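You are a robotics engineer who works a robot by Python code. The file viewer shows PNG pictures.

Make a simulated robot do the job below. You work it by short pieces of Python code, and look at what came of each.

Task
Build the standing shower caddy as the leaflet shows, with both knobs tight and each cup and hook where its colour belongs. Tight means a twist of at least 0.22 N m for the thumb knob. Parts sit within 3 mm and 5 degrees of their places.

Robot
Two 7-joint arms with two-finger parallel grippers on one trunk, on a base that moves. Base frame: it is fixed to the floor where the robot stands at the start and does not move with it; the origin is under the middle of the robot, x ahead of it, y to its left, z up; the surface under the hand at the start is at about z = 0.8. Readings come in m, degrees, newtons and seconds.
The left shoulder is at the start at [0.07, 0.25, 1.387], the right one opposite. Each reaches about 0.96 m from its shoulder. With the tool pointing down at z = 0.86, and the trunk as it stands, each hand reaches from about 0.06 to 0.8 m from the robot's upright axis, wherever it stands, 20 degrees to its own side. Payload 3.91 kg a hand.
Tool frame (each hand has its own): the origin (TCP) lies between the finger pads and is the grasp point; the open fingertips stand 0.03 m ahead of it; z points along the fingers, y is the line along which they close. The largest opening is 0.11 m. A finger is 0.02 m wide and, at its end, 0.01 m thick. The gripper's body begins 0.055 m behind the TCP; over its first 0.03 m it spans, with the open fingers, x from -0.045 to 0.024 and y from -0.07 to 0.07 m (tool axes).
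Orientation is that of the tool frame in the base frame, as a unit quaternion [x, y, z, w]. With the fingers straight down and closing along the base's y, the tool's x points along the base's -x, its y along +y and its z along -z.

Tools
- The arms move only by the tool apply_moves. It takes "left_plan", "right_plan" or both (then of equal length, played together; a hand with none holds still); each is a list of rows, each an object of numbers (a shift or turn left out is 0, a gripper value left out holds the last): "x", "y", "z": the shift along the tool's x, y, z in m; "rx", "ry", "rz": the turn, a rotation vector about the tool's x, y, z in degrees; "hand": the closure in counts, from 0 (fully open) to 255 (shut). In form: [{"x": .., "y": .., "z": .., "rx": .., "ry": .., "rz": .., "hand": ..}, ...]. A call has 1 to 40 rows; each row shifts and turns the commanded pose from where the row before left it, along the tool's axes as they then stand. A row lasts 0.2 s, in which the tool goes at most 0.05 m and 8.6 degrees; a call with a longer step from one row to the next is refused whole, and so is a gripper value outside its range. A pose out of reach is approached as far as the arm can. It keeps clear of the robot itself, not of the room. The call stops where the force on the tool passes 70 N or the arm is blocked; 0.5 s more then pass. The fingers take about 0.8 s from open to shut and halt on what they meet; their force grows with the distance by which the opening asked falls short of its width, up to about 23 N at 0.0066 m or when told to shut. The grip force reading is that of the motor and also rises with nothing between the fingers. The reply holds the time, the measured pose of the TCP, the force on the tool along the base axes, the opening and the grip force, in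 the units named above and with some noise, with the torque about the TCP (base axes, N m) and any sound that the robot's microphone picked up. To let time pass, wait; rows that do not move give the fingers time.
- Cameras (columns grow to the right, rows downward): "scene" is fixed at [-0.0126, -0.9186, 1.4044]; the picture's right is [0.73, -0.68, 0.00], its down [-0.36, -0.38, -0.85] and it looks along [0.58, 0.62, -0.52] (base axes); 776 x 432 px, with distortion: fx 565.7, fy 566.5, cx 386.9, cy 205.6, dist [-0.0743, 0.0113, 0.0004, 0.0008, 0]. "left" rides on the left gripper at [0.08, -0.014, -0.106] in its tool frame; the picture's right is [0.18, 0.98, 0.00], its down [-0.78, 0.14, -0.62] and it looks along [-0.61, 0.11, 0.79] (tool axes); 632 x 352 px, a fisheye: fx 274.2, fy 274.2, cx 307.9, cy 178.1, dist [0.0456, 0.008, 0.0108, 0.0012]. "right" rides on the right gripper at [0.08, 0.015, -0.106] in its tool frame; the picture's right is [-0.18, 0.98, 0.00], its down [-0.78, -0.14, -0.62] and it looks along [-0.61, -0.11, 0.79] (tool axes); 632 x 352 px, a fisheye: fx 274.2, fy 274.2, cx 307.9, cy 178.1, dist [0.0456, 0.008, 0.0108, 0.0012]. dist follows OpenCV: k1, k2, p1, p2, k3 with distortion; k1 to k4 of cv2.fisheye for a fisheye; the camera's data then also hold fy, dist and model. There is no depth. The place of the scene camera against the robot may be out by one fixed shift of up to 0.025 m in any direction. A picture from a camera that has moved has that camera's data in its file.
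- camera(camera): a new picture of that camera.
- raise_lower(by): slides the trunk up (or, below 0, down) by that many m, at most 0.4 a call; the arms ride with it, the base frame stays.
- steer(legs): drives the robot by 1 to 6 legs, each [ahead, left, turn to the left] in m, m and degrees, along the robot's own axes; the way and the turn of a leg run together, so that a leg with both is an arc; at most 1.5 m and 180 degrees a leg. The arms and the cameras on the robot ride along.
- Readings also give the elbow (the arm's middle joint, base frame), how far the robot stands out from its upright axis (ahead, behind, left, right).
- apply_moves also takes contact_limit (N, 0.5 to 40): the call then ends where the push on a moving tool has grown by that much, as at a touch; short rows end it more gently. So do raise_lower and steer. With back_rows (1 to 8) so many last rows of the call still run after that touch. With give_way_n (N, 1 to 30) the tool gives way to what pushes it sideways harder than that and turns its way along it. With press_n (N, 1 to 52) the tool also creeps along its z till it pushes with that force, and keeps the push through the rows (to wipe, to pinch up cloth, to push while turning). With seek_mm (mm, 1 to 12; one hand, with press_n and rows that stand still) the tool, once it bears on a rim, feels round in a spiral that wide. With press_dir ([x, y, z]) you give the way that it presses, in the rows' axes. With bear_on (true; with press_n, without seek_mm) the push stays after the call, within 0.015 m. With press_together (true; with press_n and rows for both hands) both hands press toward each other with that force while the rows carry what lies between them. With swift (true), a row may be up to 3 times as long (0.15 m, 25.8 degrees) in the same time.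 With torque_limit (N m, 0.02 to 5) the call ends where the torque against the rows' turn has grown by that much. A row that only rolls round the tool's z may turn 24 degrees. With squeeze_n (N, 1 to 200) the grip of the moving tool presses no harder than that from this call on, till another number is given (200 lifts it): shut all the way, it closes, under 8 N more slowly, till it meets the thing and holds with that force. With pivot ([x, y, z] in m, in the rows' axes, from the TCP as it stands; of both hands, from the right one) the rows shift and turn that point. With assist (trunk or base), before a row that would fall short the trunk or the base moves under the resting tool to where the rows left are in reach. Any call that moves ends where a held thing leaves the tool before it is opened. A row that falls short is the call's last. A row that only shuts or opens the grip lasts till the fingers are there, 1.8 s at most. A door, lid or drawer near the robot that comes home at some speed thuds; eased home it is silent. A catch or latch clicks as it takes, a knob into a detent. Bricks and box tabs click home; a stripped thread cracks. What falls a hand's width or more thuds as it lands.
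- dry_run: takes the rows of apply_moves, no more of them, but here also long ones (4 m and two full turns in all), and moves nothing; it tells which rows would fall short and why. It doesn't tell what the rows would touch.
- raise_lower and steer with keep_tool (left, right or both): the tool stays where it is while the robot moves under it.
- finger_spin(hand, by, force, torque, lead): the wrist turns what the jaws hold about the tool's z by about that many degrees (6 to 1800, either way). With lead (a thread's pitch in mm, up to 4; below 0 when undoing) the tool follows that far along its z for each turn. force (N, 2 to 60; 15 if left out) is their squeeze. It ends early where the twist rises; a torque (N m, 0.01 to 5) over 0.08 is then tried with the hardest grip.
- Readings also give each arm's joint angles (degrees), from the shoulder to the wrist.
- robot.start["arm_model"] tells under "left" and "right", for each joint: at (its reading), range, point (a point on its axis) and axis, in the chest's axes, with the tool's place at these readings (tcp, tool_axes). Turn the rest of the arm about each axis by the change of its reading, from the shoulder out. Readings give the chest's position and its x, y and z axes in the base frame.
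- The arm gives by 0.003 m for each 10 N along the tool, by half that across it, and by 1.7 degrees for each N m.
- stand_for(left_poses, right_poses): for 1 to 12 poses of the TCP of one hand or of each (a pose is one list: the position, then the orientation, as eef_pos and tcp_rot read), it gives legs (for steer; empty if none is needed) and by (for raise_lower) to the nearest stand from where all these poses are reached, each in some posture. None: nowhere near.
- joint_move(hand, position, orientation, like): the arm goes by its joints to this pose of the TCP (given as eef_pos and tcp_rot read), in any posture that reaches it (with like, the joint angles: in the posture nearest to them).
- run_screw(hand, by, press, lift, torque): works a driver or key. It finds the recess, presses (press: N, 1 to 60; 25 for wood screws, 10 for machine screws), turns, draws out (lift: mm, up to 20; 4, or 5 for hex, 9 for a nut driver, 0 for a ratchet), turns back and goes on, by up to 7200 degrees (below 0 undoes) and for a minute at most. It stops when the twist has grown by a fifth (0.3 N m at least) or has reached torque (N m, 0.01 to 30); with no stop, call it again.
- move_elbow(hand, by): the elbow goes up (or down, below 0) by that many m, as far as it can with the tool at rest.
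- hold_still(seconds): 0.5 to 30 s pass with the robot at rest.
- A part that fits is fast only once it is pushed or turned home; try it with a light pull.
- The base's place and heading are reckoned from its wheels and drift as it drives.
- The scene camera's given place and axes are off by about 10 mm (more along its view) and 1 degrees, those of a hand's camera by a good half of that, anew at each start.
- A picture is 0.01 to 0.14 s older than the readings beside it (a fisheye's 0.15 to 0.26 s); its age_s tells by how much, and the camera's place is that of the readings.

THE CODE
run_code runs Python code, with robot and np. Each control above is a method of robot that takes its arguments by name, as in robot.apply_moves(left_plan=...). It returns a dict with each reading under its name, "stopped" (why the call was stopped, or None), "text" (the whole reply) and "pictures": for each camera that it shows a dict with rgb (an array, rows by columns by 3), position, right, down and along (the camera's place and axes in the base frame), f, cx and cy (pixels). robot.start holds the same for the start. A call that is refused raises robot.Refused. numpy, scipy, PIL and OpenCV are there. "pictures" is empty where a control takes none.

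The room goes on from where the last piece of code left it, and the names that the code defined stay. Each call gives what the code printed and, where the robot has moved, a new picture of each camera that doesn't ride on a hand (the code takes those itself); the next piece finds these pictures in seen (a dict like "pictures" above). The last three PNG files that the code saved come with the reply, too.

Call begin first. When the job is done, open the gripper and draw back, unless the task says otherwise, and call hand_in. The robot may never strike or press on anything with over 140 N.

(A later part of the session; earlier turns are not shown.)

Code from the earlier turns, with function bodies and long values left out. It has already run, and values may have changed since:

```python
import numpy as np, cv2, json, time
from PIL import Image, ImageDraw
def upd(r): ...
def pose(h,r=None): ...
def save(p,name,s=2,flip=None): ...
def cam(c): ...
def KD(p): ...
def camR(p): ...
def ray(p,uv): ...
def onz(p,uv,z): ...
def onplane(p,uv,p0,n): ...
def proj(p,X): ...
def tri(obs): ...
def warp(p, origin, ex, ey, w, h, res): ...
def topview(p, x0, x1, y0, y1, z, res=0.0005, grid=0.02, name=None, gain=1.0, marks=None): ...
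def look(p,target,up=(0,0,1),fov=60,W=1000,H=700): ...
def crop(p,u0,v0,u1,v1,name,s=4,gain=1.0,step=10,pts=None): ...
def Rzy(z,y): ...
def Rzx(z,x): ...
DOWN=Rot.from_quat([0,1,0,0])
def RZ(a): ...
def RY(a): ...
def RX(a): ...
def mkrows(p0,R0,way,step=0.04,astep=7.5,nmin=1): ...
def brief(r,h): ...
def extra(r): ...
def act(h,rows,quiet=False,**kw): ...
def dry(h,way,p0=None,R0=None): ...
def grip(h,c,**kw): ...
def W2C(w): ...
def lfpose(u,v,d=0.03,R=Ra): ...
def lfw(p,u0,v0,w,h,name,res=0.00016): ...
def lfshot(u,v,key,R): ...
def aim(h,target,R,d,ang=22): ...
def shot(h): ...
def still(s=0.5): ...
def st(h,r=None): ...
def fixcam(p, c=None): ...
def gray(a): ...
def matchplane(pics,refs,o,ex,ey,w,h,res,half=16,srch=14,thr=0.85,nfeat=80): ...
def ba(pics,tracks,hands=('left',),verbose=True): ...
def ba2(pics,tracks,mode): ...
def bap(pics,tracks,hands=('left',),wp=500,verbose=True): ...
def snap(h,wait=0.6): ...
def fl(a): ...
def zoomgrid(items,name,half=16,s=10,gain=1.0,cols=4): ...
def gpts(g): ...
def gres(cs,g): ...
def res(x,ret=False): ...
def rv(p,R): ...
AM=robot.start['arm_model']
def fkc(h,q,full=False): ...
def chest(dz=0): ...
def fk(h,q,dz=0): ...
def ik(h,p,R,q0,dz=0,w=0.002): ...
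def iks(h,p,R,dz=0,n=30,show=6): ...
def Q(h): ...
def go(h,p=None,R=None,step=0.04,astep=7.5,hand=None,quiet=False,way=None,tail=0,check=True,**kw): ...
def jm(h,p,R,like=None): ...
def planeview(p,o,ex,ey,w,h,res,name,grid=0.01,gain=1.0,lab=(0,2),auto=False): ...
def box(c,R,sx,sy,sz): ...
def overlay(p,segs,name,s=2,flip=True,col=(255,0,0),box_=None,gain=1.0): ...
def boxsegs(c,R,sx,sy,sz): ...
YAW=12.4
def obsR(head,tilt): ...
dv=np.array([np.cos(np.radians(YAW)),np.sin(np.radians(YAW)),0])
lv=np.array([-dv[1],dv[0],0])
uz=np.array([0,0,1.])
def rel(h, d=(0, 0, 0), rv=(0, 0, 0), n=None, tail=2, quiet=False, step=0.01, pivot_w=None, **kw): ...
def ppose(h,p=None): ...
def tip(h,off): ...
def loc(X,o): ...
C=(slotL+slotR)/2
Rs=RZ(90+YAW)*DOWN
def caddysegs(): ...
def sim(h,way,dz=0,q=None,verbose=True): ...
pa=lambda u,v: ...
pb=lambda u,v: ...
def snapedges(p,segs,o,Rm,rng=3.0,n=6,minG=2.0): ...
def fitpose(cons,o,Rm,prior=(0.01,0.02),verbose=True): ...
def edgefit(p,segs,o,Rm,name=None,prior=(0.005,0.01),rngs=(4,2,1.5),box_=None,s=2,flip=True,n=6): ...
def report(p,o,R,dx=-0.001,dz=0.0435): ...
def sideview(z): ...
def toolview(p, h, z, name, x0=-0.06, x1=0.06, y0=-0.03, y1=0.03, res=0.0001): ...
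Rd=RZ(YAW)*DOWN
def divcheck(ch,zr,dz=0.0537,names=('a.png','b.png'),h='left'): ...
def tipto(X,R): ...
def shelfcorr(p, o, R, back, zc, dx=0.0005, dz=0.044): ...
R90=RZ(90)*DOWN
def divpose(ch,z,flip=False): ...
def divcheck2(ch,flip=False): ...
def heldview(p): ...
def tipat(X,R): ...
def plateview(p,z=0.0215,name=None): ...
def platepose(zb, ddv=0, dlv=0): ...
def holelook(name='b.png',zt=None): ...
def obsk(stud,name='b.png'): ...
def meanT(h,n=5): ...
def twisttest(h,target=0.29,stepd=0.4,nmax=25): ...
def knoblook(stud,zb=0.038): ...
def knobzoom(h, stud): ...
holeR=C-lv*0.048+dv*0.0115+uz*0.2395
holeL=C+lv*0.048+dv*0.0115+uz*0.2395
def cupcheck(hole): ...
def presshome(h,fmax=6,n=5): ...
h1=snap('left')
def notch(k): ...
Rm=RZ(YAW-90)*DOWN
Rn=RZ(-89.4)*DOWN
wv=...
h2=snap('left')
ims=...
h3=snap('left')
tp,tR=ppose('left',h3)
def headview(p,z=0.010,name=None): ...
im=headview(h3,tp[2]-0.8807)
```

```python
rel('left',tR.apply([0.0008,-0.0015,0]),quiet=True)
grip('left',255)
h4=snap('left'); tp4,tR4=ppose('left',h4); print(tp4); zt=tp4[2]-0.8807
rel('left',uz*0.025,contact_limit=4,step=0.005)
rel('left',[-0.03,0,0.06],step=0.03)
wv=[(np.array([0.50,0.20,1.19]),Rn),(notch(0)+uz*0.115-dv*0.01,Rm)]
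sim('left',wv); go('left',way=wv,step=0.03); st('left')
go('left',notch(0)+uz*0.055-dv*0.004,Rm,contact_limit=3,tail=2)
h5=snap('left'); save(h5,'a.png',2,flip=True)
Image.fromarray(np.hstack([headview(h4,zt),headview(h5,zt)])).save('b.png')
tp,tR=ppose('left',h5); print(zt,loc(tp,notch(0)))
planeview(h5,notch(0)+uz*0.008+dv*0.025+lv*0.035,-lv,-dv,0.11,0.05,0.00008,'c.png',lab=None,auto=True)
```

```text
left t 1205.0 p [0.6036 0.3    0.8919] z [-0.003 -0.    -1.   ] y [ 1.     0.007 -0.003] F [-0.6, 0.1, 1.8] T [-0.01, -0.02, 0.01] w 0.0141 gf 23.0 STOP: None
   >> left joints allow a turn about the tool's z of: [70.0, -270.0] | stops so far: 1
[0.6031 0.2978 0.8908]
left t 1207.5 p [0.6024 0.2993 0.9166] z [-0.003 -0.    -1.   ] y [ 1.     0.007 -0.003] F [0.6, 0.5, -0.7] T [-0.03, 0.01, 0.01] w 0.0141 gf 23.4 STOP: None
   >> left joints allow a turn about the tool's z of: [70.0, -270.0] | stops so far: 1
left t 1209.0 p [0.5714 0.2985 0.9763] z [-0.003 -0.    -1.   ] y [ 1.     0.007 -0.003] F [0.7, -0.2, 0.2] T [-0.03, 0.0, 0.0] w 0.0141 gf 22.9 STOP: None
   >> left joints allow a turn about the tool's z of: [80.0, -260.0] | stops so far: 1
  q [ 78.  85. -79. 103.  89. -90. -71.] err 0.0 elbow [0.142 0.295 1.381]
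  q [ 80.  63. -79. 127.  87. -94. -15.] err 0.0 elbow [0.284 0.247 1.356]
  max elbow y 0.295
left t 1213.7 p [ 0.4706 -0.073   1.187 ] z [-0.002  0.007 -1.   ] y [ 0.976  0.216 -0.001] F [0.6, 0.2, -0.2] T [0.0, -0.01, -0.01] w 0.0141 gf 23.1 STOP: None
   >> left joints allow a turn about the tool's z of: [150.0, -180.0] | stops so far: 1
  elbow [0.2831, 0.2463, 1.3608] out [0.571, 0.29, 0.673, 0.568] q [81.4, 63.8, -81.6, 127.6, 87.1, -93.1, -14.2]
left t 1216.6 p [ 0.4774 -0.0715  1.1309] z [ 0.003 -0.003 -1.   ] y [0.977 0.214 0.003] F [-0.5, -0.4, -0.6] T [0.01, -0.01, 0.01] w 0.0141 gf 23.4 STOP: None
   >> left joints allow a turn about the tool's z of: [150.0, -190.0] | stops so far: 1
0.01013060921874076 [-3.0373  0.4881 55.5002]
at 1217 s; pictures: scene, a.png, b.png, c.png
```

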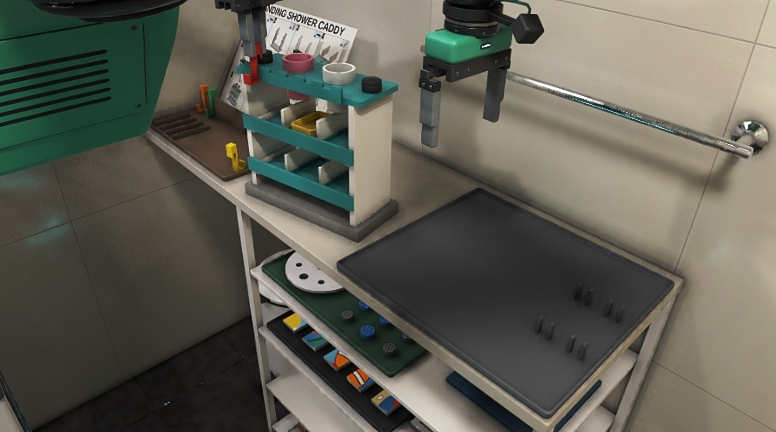

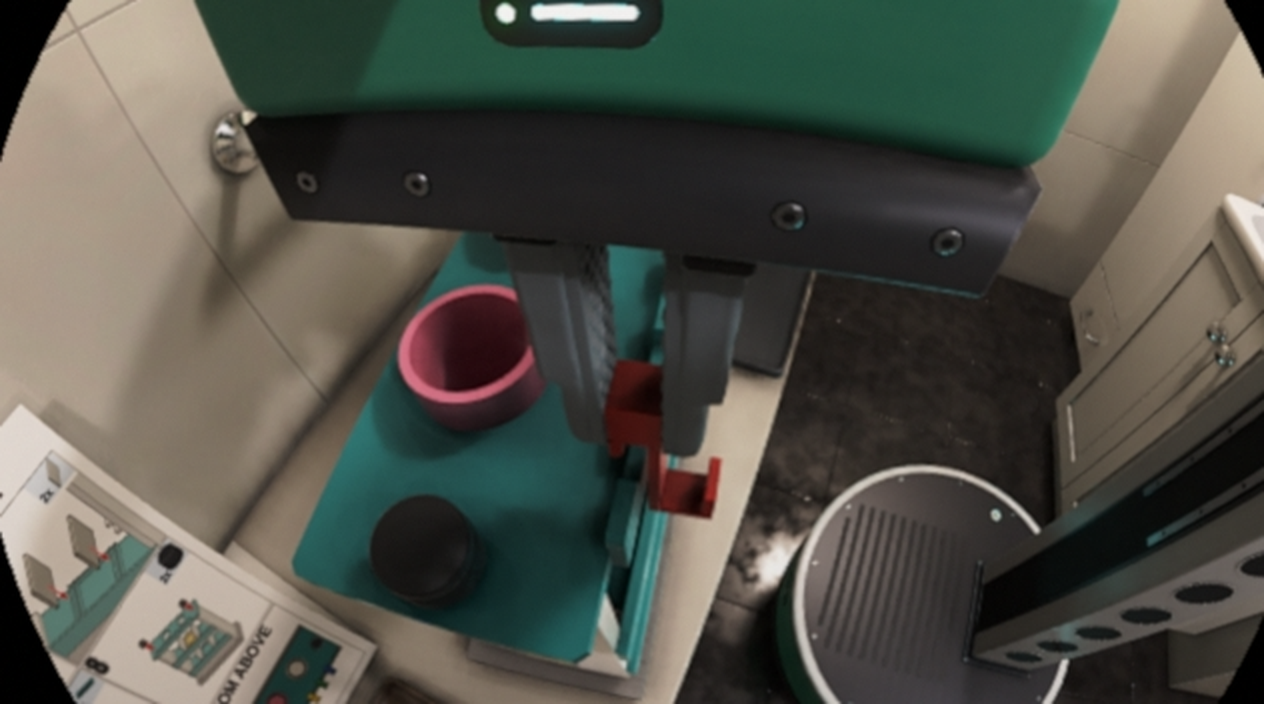

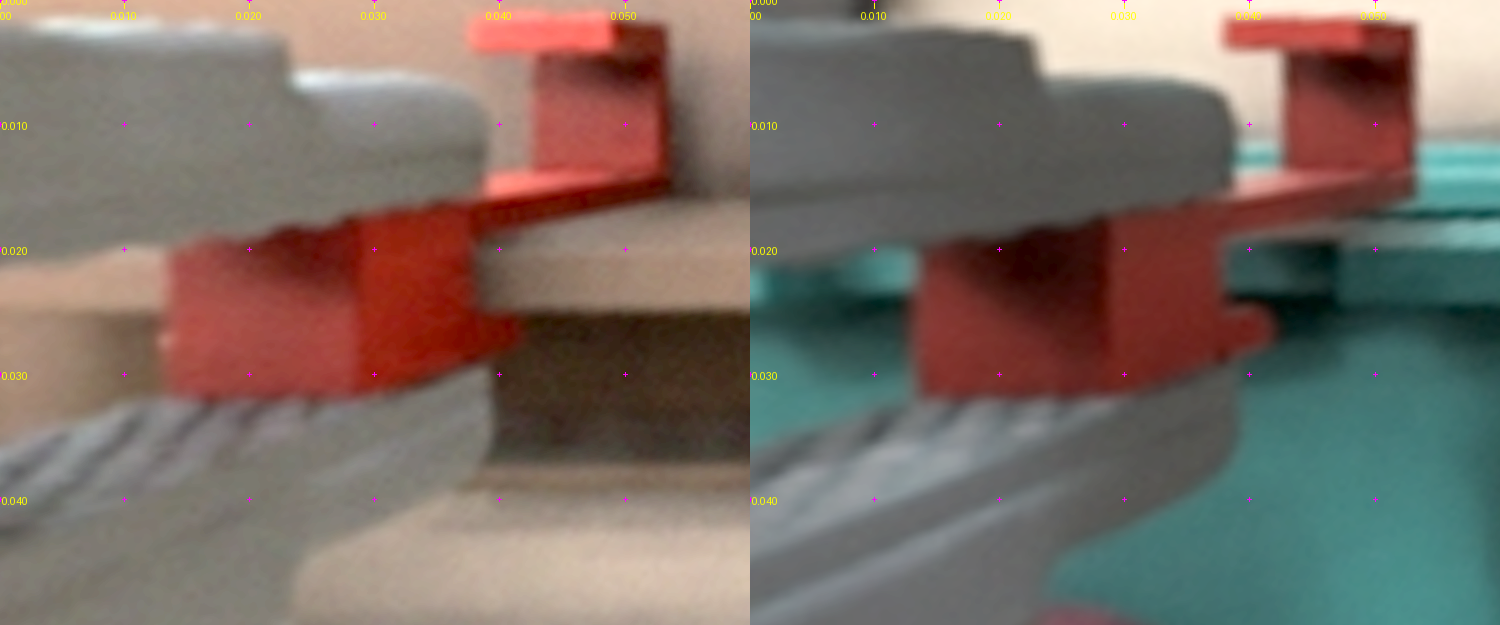

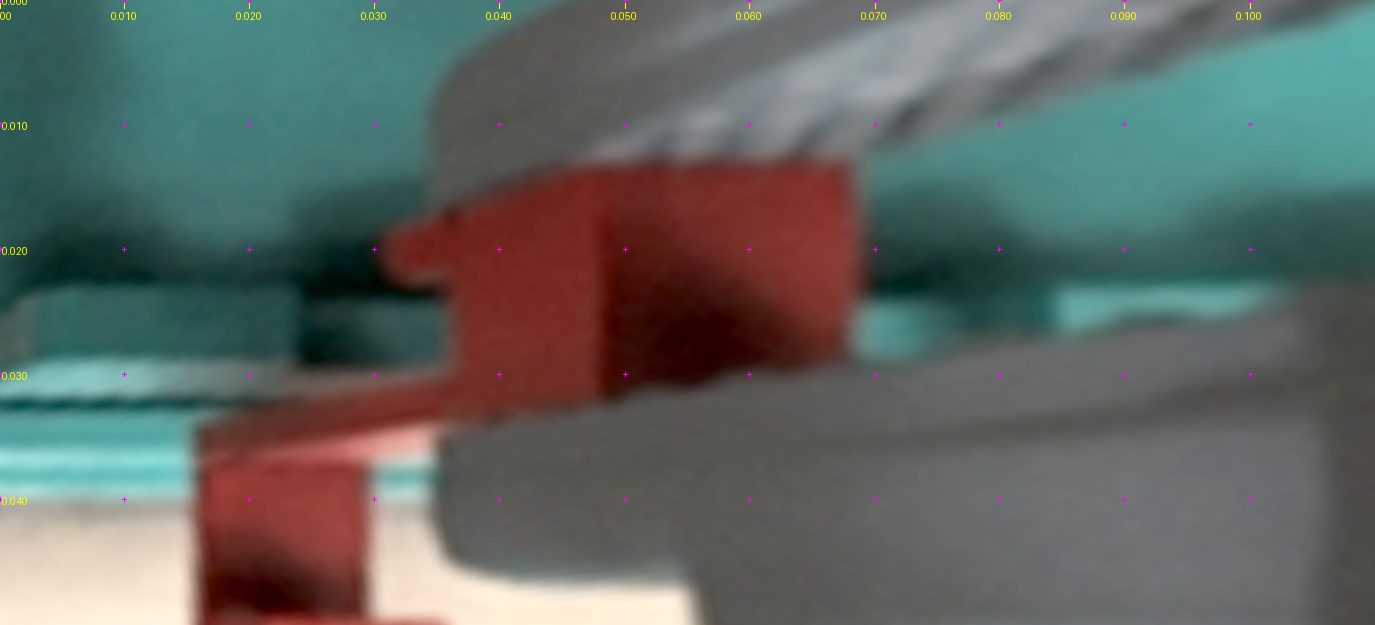

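```python
def hookcheck(k,xh=0.001,zr=0.027,yh=-0.0004):
    p=snap('left'); save(p,'a.png',2,flip=True); tp,tR=ppose('left',p); B=tp+tR.apply([xh,yh,zr]); l=loc(B,notch(k))
    print('slot roof rel notch floor',l.round(2),'rot',np.degrees((tR*Rm.inv()).as_rotvec()).round(2))
    im=planeview(p,notch(k)+uz*0.008+dv*0.02+lv*0.04,-lv,-dv,0.11,0.04,0.00008,None,lab=None,auto=True); d=ImageDraw.Draw(im)
    f=lambda a,b:((40-b)/0.08,(20-a)/0.08)
    for s in(-1,1):
        d.line([f(l[0]+3*s,l[1]+40),f(l[0]+3*s,l[1]-70)],fill=(255,255,0))
        for o in (0,-40): d.line([f(l[0]+8,l[1]+8*s+o),f(l[0]-8,l[1]+8*s+o)],fill=(255,255,0))
    im.save('b.png'); return p
rel('left',dv*0.0022-lv*0.0007-uz*0.010,contact_limit=2.5,step=0.003)
p=hookcheck(0)
```

```text
left t 1218.6 p [ 0.4809 -0.0715  1.12  ] z [ 0.003 -0.003 -1.   ] y [0.977 0.214 0.003] F [0.4, -0.1, -0.4] T [-0.01, 0.01, 0.0] w 0.0141 gf 23.1 STOP: None
   >> left joints allow a turn about the tool's z of: [150.0, -190.0] | stops so far: 1
slot roof rel notch floor [-0.07 -0.84 18.2 ] rot [-0.1  -0.25  0.01]
at 1219 s; pictures: scene, a.png, b.png
```

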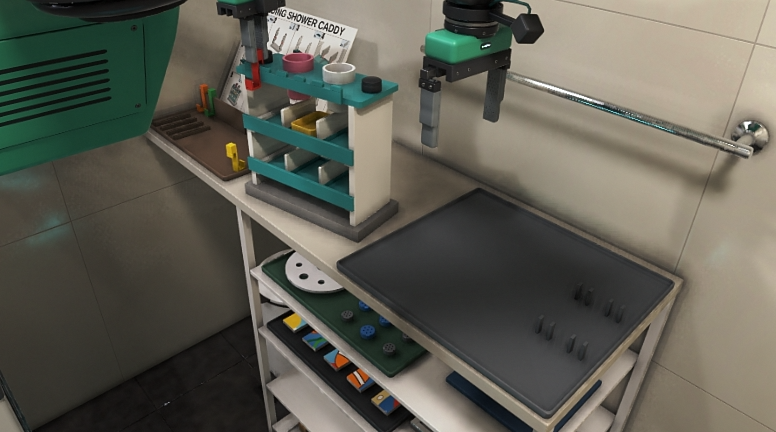

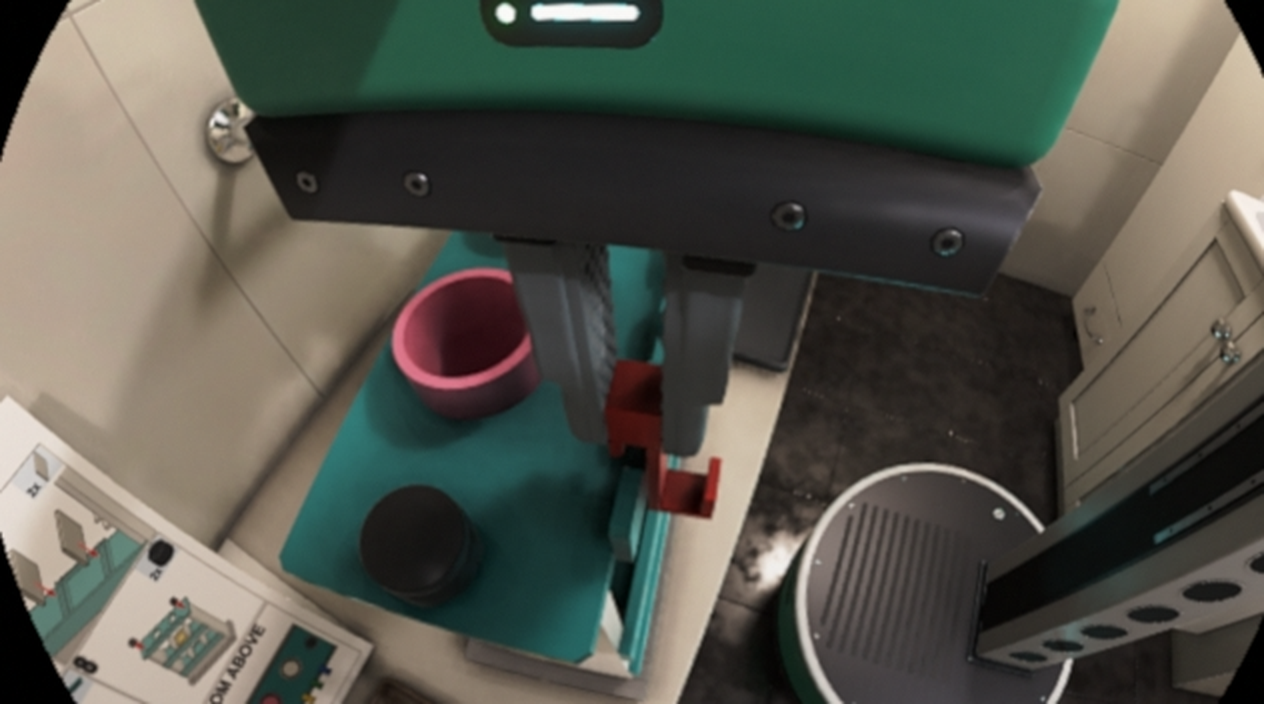

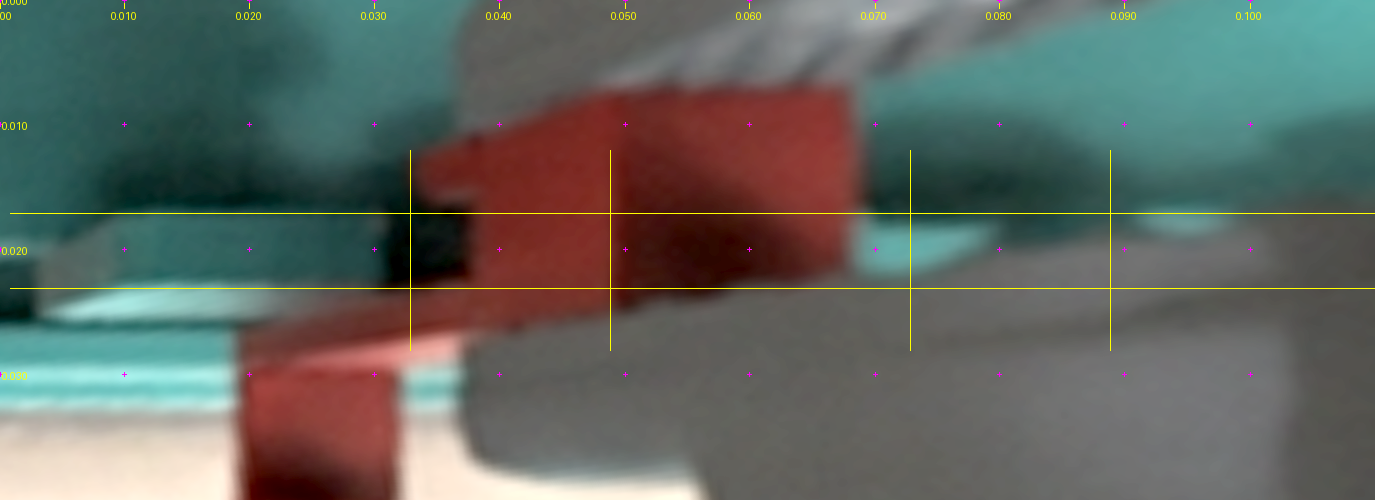

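```python
rel('left',-uz*0.023,contact_limit=3,step=0.002)
p=hookcheck(0); T,F=meanT('left'); print((F@np.c_[dv,lv,uz]).round(1),T)
```

```text
left t 1221.4 p [ 0.4811 -0.0704  1.1078] z [ 0.002 -0.001 -1.   ] y [0.977 0.214 0.001] F [-1.4, 0.5, -0.8] T [-0.01, 0.07, 0.0] w 0.0141 gf 23.2 STOP: stopped in row 8 (left hand): the force on the tool changed by as much as was asked; the commanded pose now lies on the row's line, as far along as the tool got
   >> left joints allow a turn about the tool's z of: [150.0, -190.0] | stops so far: 1 | stopped in row 8 (left hand): the force on the tool changed by as much as was asked; the commanded pose now lies on the row's line, as far along as the tool got
slot roof rel notch floor [0.84 0.11 5.67] rot [-0.07 -0.08 -0.07]
[-1.4  0.5 -0.3] [0.006 0.09  0.012]
at 1224 s; pictures: scene, a.png, b.png
```

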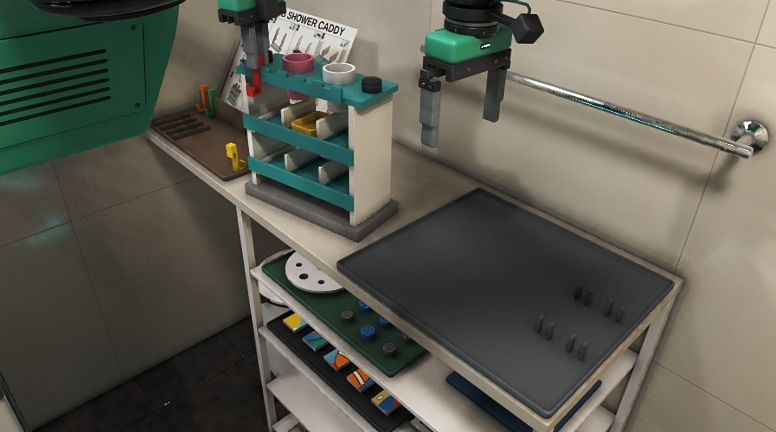

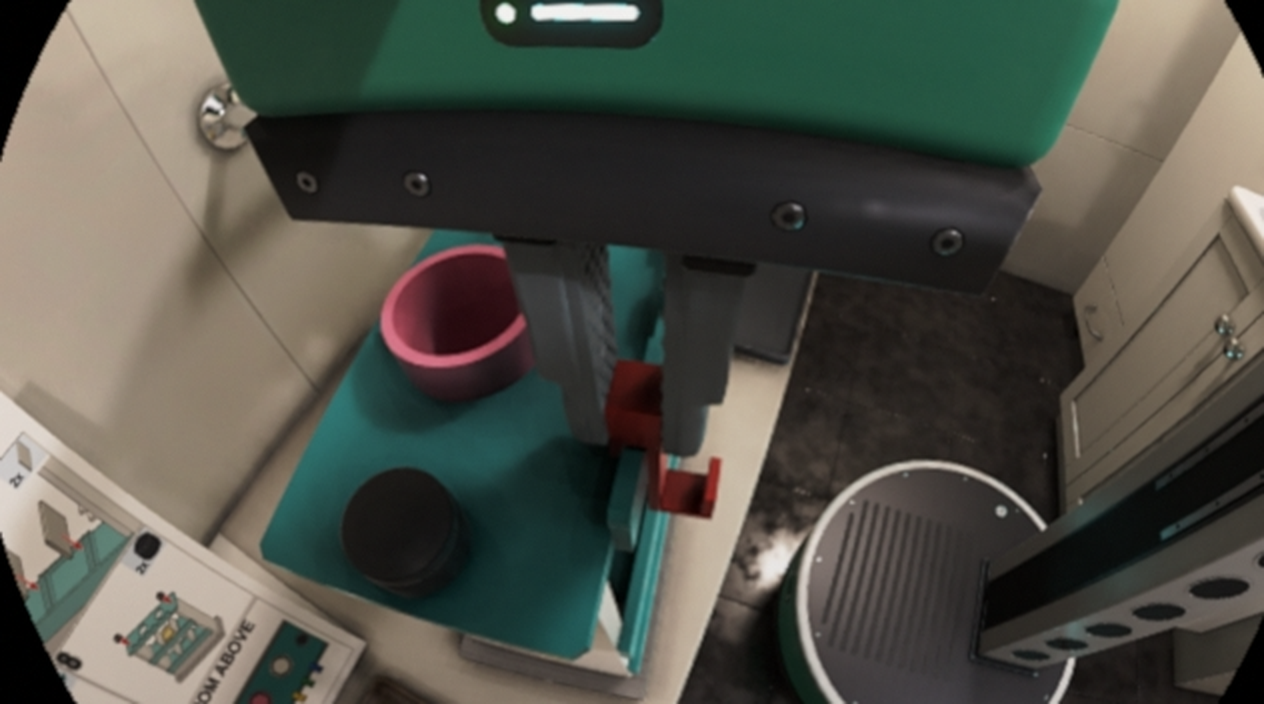

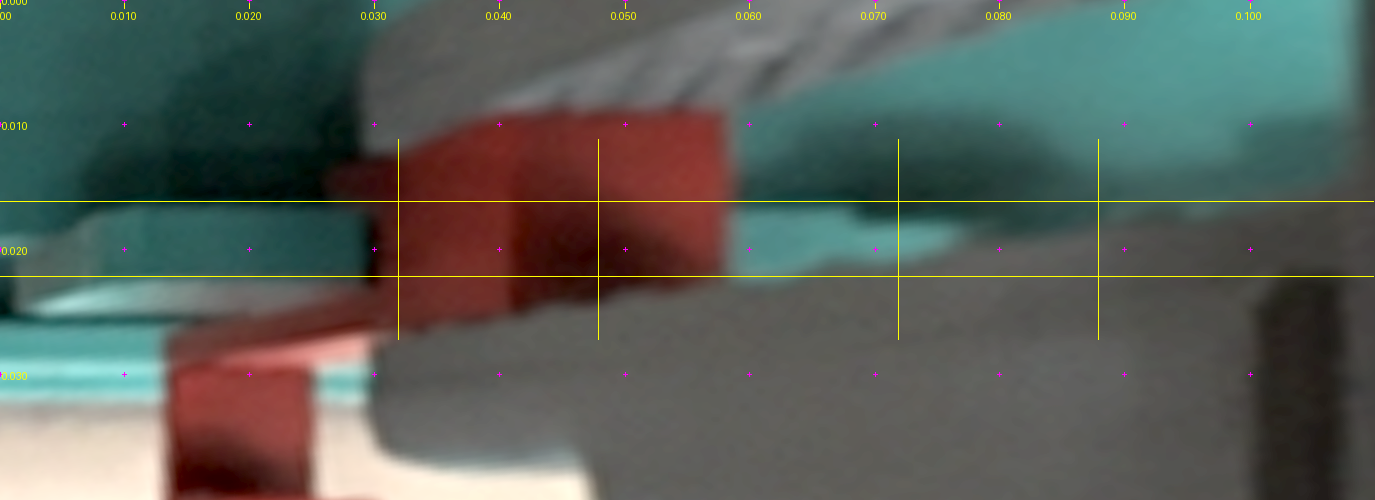

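```python
rel('left',lv*0.0012-dv*0.0005,quiet=True)
rel('left',-uz*0.011,contact_limit=4,step=0.001)
p=hookcheck(0); T,F=meanT('left'); print((F@np.c_[dv,lv,uz]).round(1),T)
```

```text
left t 1226.1 p [ 0.4785 -0.0716  1.1045] z [ 0.007  0.002 -1.   ] y [0.977 0.214 0.007] F [1.1, 1.7, 1.6] T [0.08, -0.06, 0.02] w 0.0141 gf 23.0 STOP: stopped in row 7 (left hand): the force on the tool changed by as much as was asked; the commanded pose now lies on the row's line, as far along as the tool got
   >> left joints allow a turn about the tool's z of: [150.0, -190.0] | stops so far: 1 | stopped in row 7 (left hand): the force on the tool changed by as much as was asked; the commanded pose now lies on the row's line, as far along as the tool got
slot roof rel notch floor [-0.31  0.43  0.71] rot [ 0.03 -0.24 -0.04]
[1.4 0.7 1.9] [ 0.038 -0.046 -0.014]
at 1228 s; pictures: scene, a.png, b.png
```

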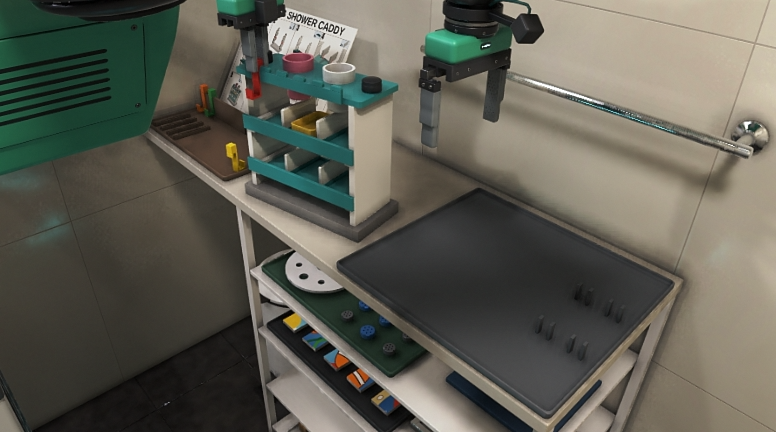

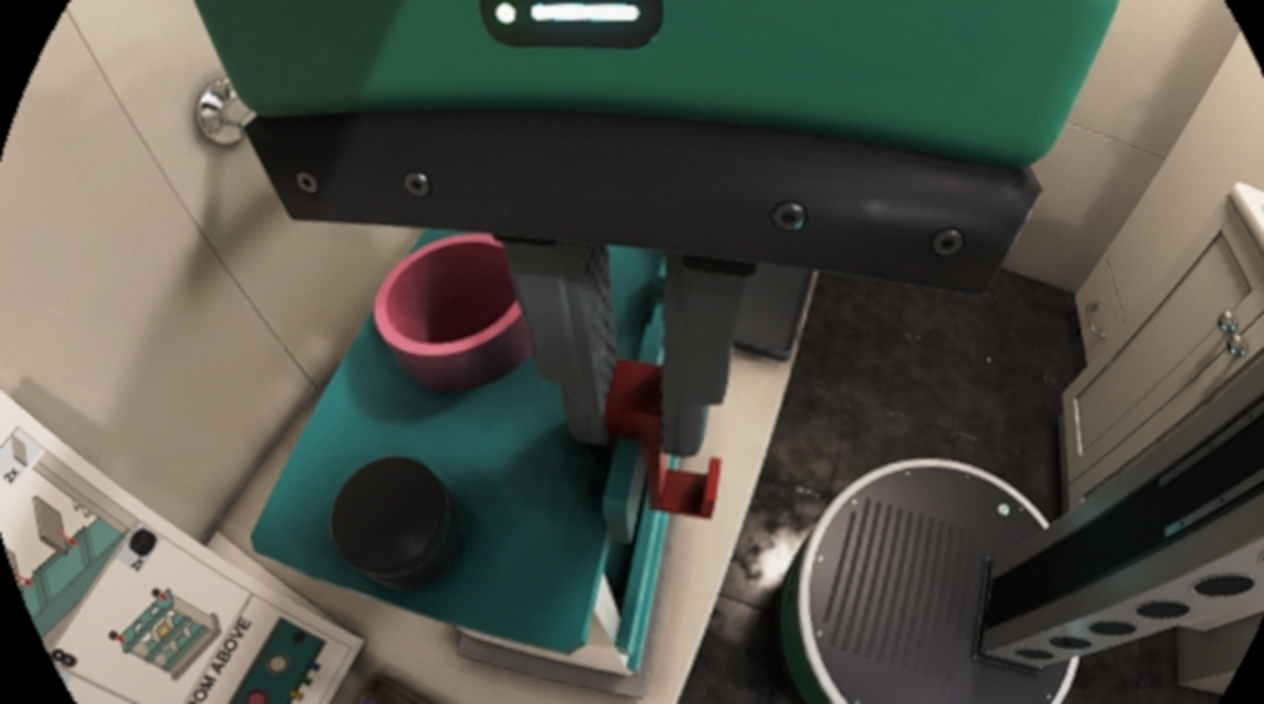

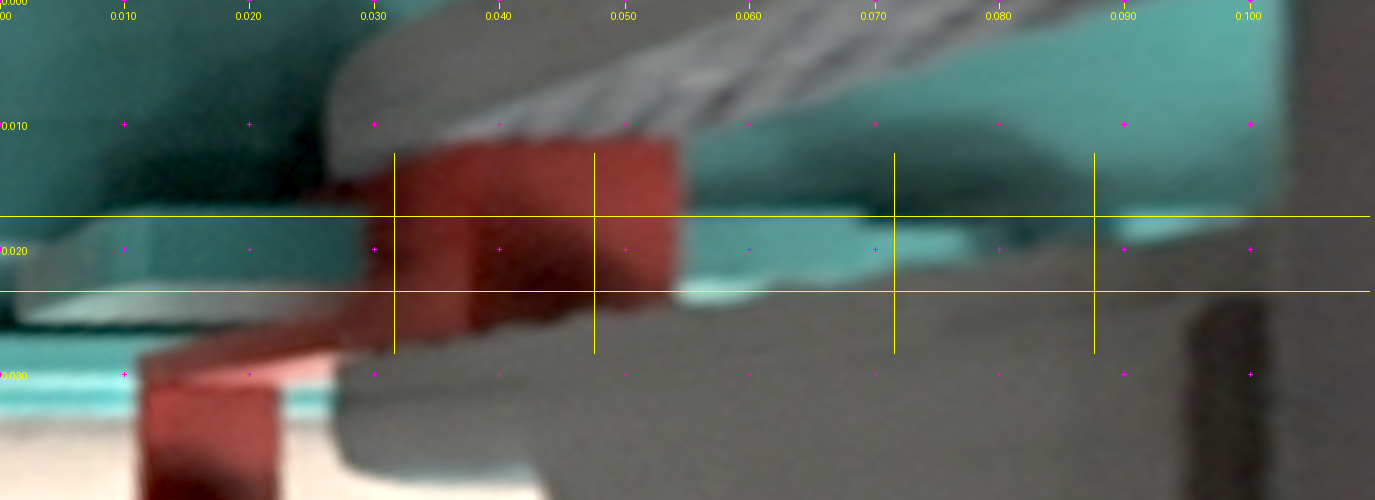

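```python
rel('left',dv*0.0004,quiet=True)
presshome('left',4.5); print(loc(tip('left',[0.001,0,0.027]),notch(0)))
grip('left',W2C(0.028)); rel('left',uz*0.05,step=0.01)
go('left',notch(0)+uz*0.10-dv*0.02,Rd)
p=snap('left'); save(p,'a.png',2,flip=True); print(loc(p['position'],C))
sc=cam('scene'); save(sc['rgb'][30:150,220:420],'b.png',6)
```

```text
0 [-57.9  79.2 277.7] [0.1 0.8 3. ] []
1 [-58.   79.3 277.6] [ 0.9 -0.   5.1] []
[-0.0269  0.2458  0.7036]
left t 1232.8 p [ 0.4786 -0.0716  1.1019] z [ 0.002 -0.004 -1.   ] y [0.977 0.214 0.001] F [0.6, 0.5, 0.0] T [-0.02, -0.02, 0.02] w 0.0285 gf 0.1 STOP: None
   >> left joints allow a turn about the tool's z of: [150.0, -190.0] | stops so far: 1
left t 1234.5 p [ 0.4808 -0.0699  1.1528] z [ 0.002 -0.004 -1.   ] y [0.977 0.214 0.001] F [-0.1, 0.7, 0.1] T [-0.03, -0.02, 0.01] w 0.0285 gf 0.2 STOP: None
   >> left joints allow a turn about the tool's z of: [150.0, -190.0] | stops so far: 1
left t 1237.6 p [ 0.4588 -0.0742  1.1756] z [ 0.    -0.004 -1.   ] y [-0.221  0.975 -0.004] F [1.0, -0.6, 0.4] T [0.0, -0.01, -0.01] w 0.0285 gf 0.0 STOP: None
   >> left joints allow a turn about the tool's z of: [240.0, -90.0] | stops so far: 1
[-157.3015   63.2688  456.5008]
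at 1238 s; pictures: scene, a.png, b.png
```

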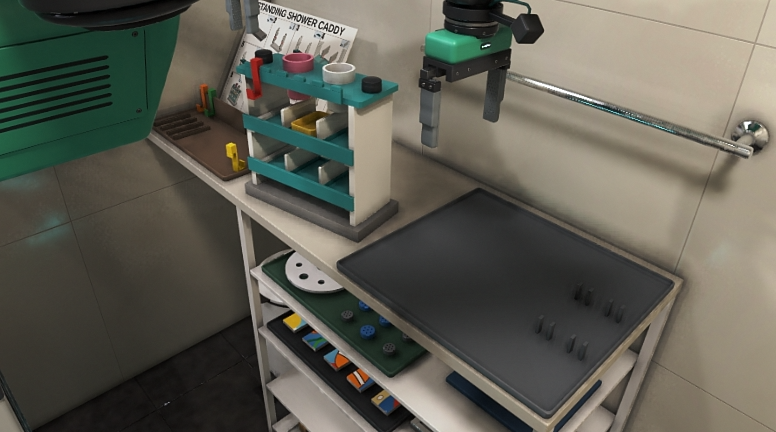

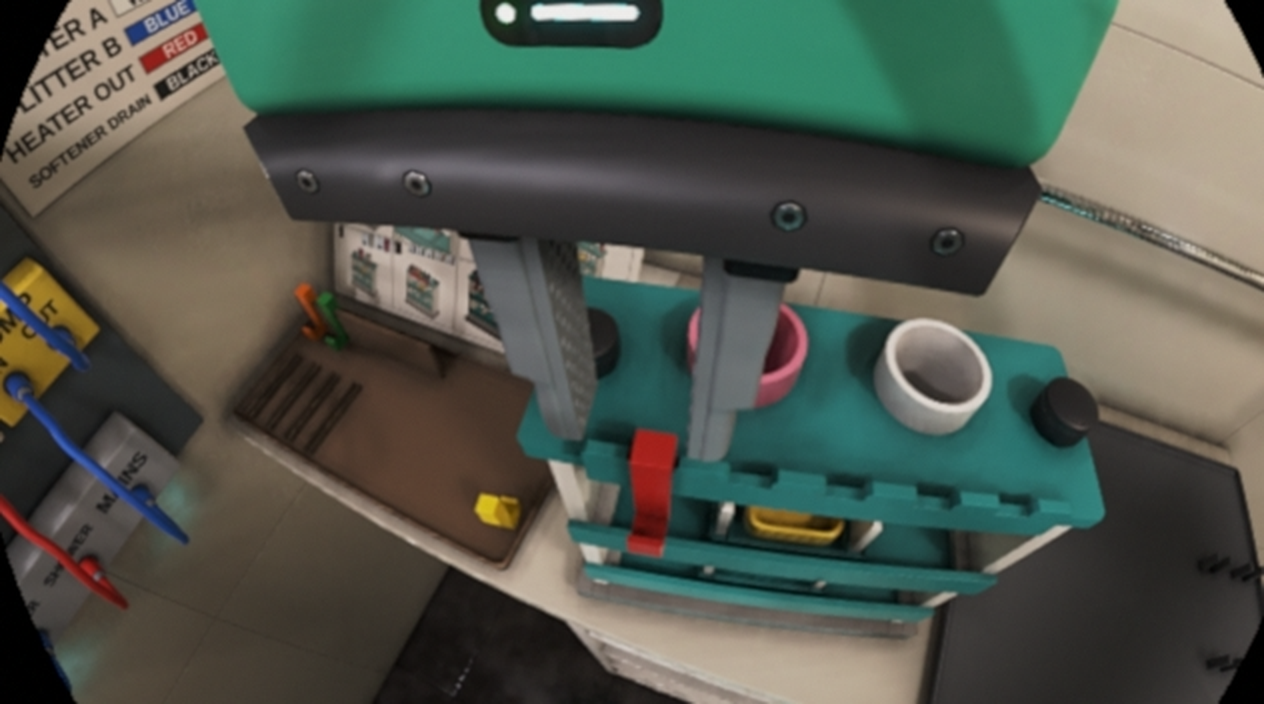

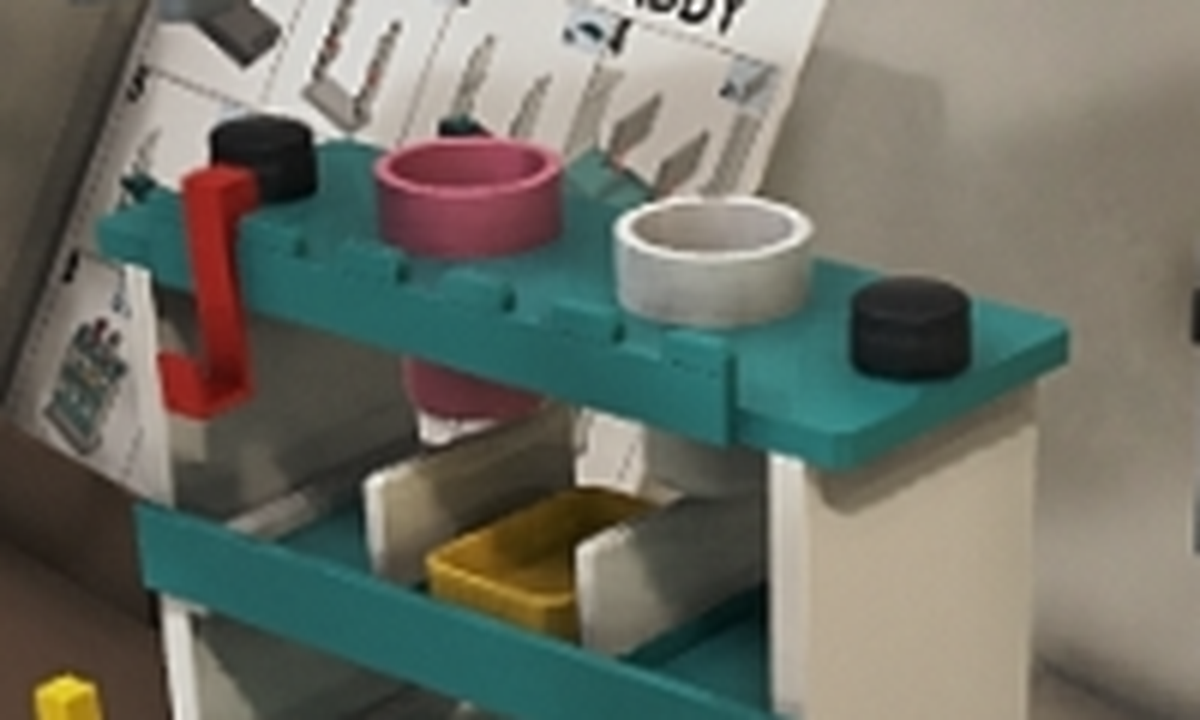

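```python
import inspect
for n in ['DOWN','R90','Rd','Rs','Rm','Rn','Ro2']:
    print(n, globals()[n].as_matrix().round(2).T.tolist())
print(pose('left'), Q('left'))
p=cam('scene'); save(p,'a.png',2)
p=snap('left'); save(p,'b.png',2)
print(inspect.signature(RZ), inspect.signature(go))
print(AM['left']['range'])
```

```text
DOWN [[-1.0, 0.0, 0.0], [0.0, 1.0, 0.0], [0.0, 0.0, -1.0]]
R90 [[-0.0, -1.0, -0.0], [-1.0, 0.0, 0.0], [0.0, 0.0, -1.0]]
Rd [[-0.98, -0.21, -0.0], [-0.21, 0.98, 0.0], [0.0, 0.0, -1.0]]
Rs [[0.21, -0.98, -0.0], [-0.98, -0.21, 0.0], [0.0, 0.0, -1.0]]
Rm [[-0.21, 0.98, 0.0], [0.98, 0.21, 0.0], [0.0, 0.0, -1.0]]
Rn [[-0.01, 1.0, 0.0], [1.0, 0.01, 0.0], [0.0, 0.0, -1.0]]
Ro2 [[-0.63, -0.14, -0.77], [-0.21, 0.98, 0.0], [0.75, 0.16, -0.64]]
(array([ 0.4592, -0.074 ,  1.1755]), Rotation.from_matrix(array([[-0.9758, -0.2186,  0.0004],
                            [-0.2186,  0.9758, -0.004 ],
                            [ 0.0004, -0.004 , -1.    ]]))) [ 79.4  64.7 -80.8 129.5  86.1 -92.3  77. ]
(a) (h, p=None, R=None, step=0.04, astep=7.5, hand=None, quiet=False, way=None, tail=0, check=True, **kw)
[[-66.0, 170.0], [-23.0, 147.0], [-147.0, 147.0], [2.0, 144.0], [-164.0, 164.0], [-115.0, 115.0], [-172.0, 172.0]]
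at 1239 s; pictures: scene, a.png, b.png
```

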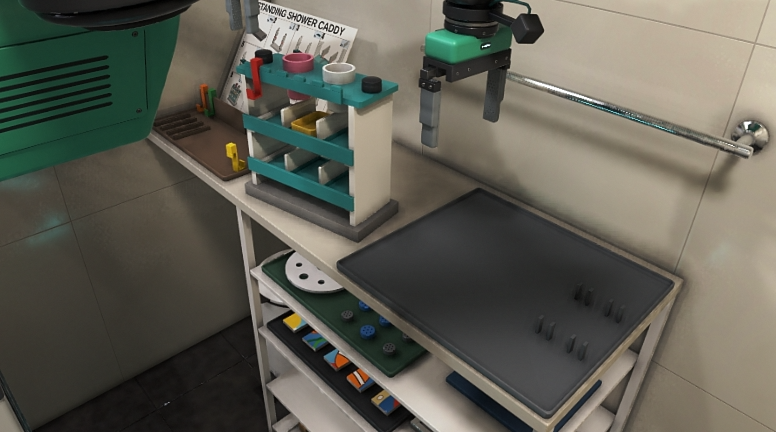

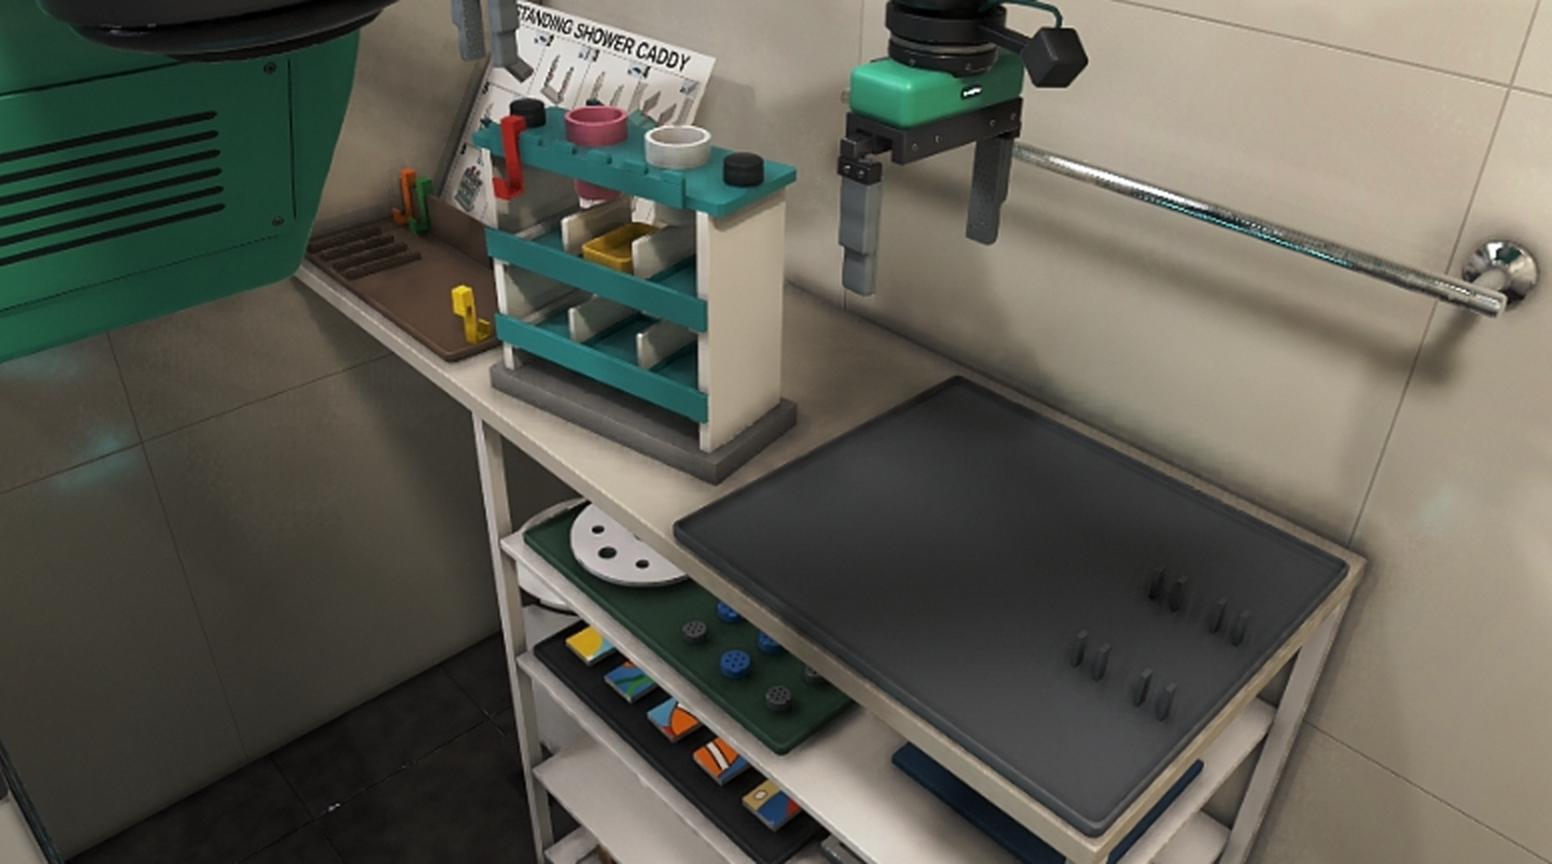

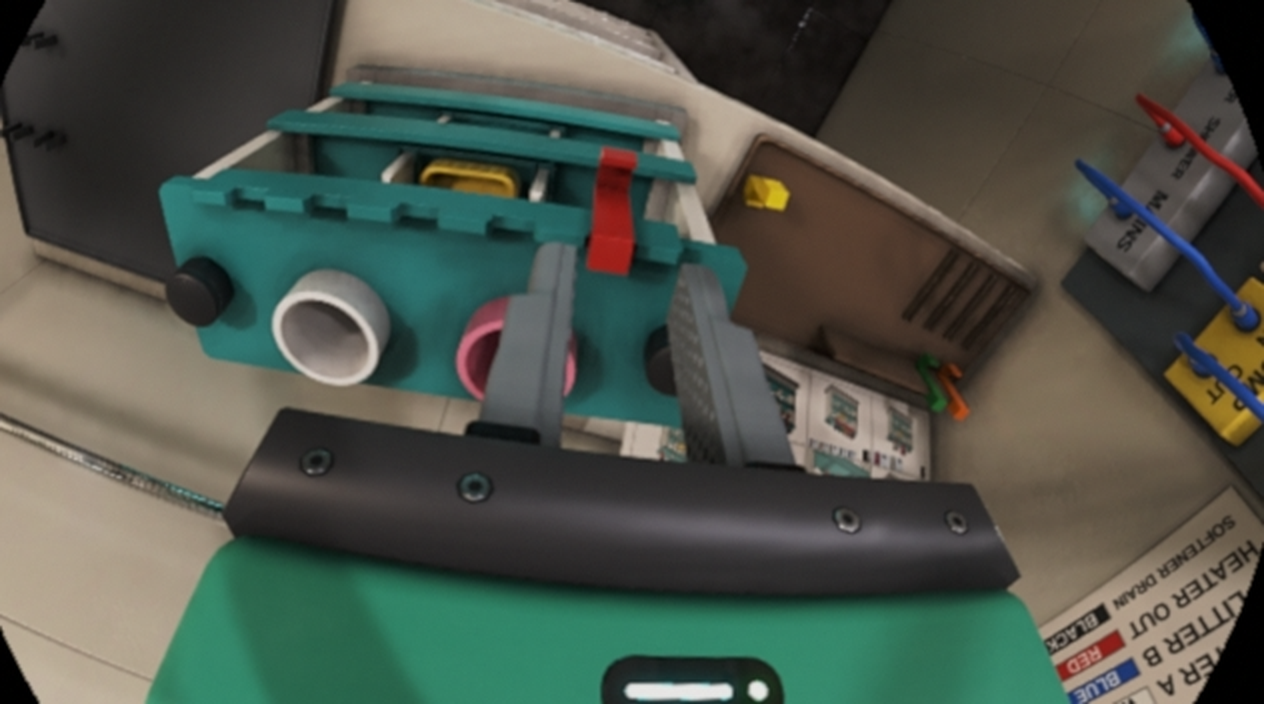

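```python
for k in (1,2,3,4):
    print('k',k); sim('left',[(notch(k)+uz*0.115,Rd),(notch(k)+uz*0.115,Rs),(notch(k)+uz*0.027,Rs)])
print('green'); sim('left',[((0.50,0.10,1.19),Rd),((0.55,0.27,1.05),DOWN),((0.602,0.30,0.98),R90),((0.602,0.385,0.891),R90)])
print('yellow'); sim('left',[((0.48,0.12,1.19),RZ(-78)*DOWN),((0.483,0.08,0.88),RZ(-78)*DOWN)])
print('yellow2'); sim('left',[((0.48,0.2,1.19),DOWN),((0.48,0.2,1.0),RZ(102)*DOWN),((0.483,0.2,0.88),RZ(102)*DOWN)])
```

```text
k 1
  q [ 81.  57. -80. 124.  87. -95.  79.] err 0.0 elbow [0.324 0.221 1.351]
  q [ 80.  57. -79. 124.  87. -95. 169.] err 0.0 elbow [0.324 0.221 1.347]
  q [ 73.  56. -85. 122.  77. -87. 168.] err 0.0 elbow [0.318 0.219 1.313]
  max elbow y 0.237
k 2
  q [ 82.  50. -81. 122.  87. -95.  83.] err 0.0 elbow [0.357 0.193 1.348]
  q [  61.   44.  -55.  122.   78. -112.  171.] err 0.0 elbow [0.353 0.166 1.247]
  q [  53.   46.  -60.  120.   69. -103.  167.] err 0.0 elbow [0.328 0.172 1.214]
  max elbow y 0.224
k 3
  q [ 82.  44. -81. 119.  87. -95.  87.] err 0.0 elbow [0.388 0.162 1.345]
  q [  59.   38.  -54.  118.   75. -114.  171.] err 1.02 elbow [0.376 0.13  1.227]
  q [  51.   38.  -57.  117.   65. -108.  169.] err 0.0 elbow [0.348 0.131 1.186]
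  max elbow y 0.232
k 4
  q [ 83.  38. -82. 116.  86. -96.  90.] err 0.0 elbow [0.414 0.128 1.344]
  q [  60.   32.  -55.  115.   73. -114.  171.] err 1.99 elbow [0.397 0.097 1.222]
  q [  51.   31.  -57.  114.   63. -110.  171.] err 0.0 elbow [0.368 0.091 1.171]
  max elbow y 0.231
green
  q [ 80.  80. -79. 113.  89. -92.  46.] err 0.0 elbow [0.181 0.288 1.371]
  q [ 69.  77. -86.  82.  88. -74.   5.] err 0.0 elbow [0.195 0.282 1.345]
  q [ 65.  65. -86.  60.  90. -69.  85.] err 0.0 elbow [0.26  0.251 1.305]
  q [ 58.  46. -81.  14. 100. -65.  54.] err 0.0 elbow [0.339 0.172 1.232]
  max elbow y 0.289
yellow
  q [ 80.  84. -80. 115.  89. -91. -47.] err 0.0 elbow [0.153 0.293 1.375]
  q [ 56.  67. -96.  98.  68. -56. -39.] err 0.0 elbow [0.235 0.257 1.281]
  max elbow y 0.293
yellow2
  q [ 79.  88. -80. 106.  90. -90.  18.] err 0.0 elbow [0.122 0.297 1.38 ]
  q [ 65.  82. -91.  99.  82. -65. 121.] err 0.0 elbow [0.158 0.291 1.35 ]
  q [ 56.  72. -96.  87.  80. -52. 121.] err 0.0 elbow [0.204 0.273 1.303]
  max elbow y 0.297
at 1239 s; pictures: none, as the robot has not moved
```

```python
print(loc(holeL,C),loc(holeR,C))
r=go('left',way=[((0.50,0.12,1.19),Rd),((0.55,0.25,1.08),DOWN),((0.602,0.33,0.97),R90)],hand=W2C(0.032),tail=2)
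p=snap('left'); save(p,'a.png',2,flip=True)
print(Q('left'))
```

```text
[ 11.5  48.  239.5] [ 11.5 -48.  239.5]
left t 1244.5 p [0.6041 0.3292 0.9712] z [-0.004  0.004 -1.   ] y [-1.     0.003  0.004] F [0.4, 0.1, 0.1] T [0.0, -0.01, 0.01] w 0.0322 gf 0.0 STOP: None
   >> left joints allow a turn about the tool's z of: [250.0, -90.0] | stops so far: 1
[ 64.2  64.3 -85.6  55.3  91.4 -68.1  80.3]
at 1245 s; pictures: scene, a.png
```

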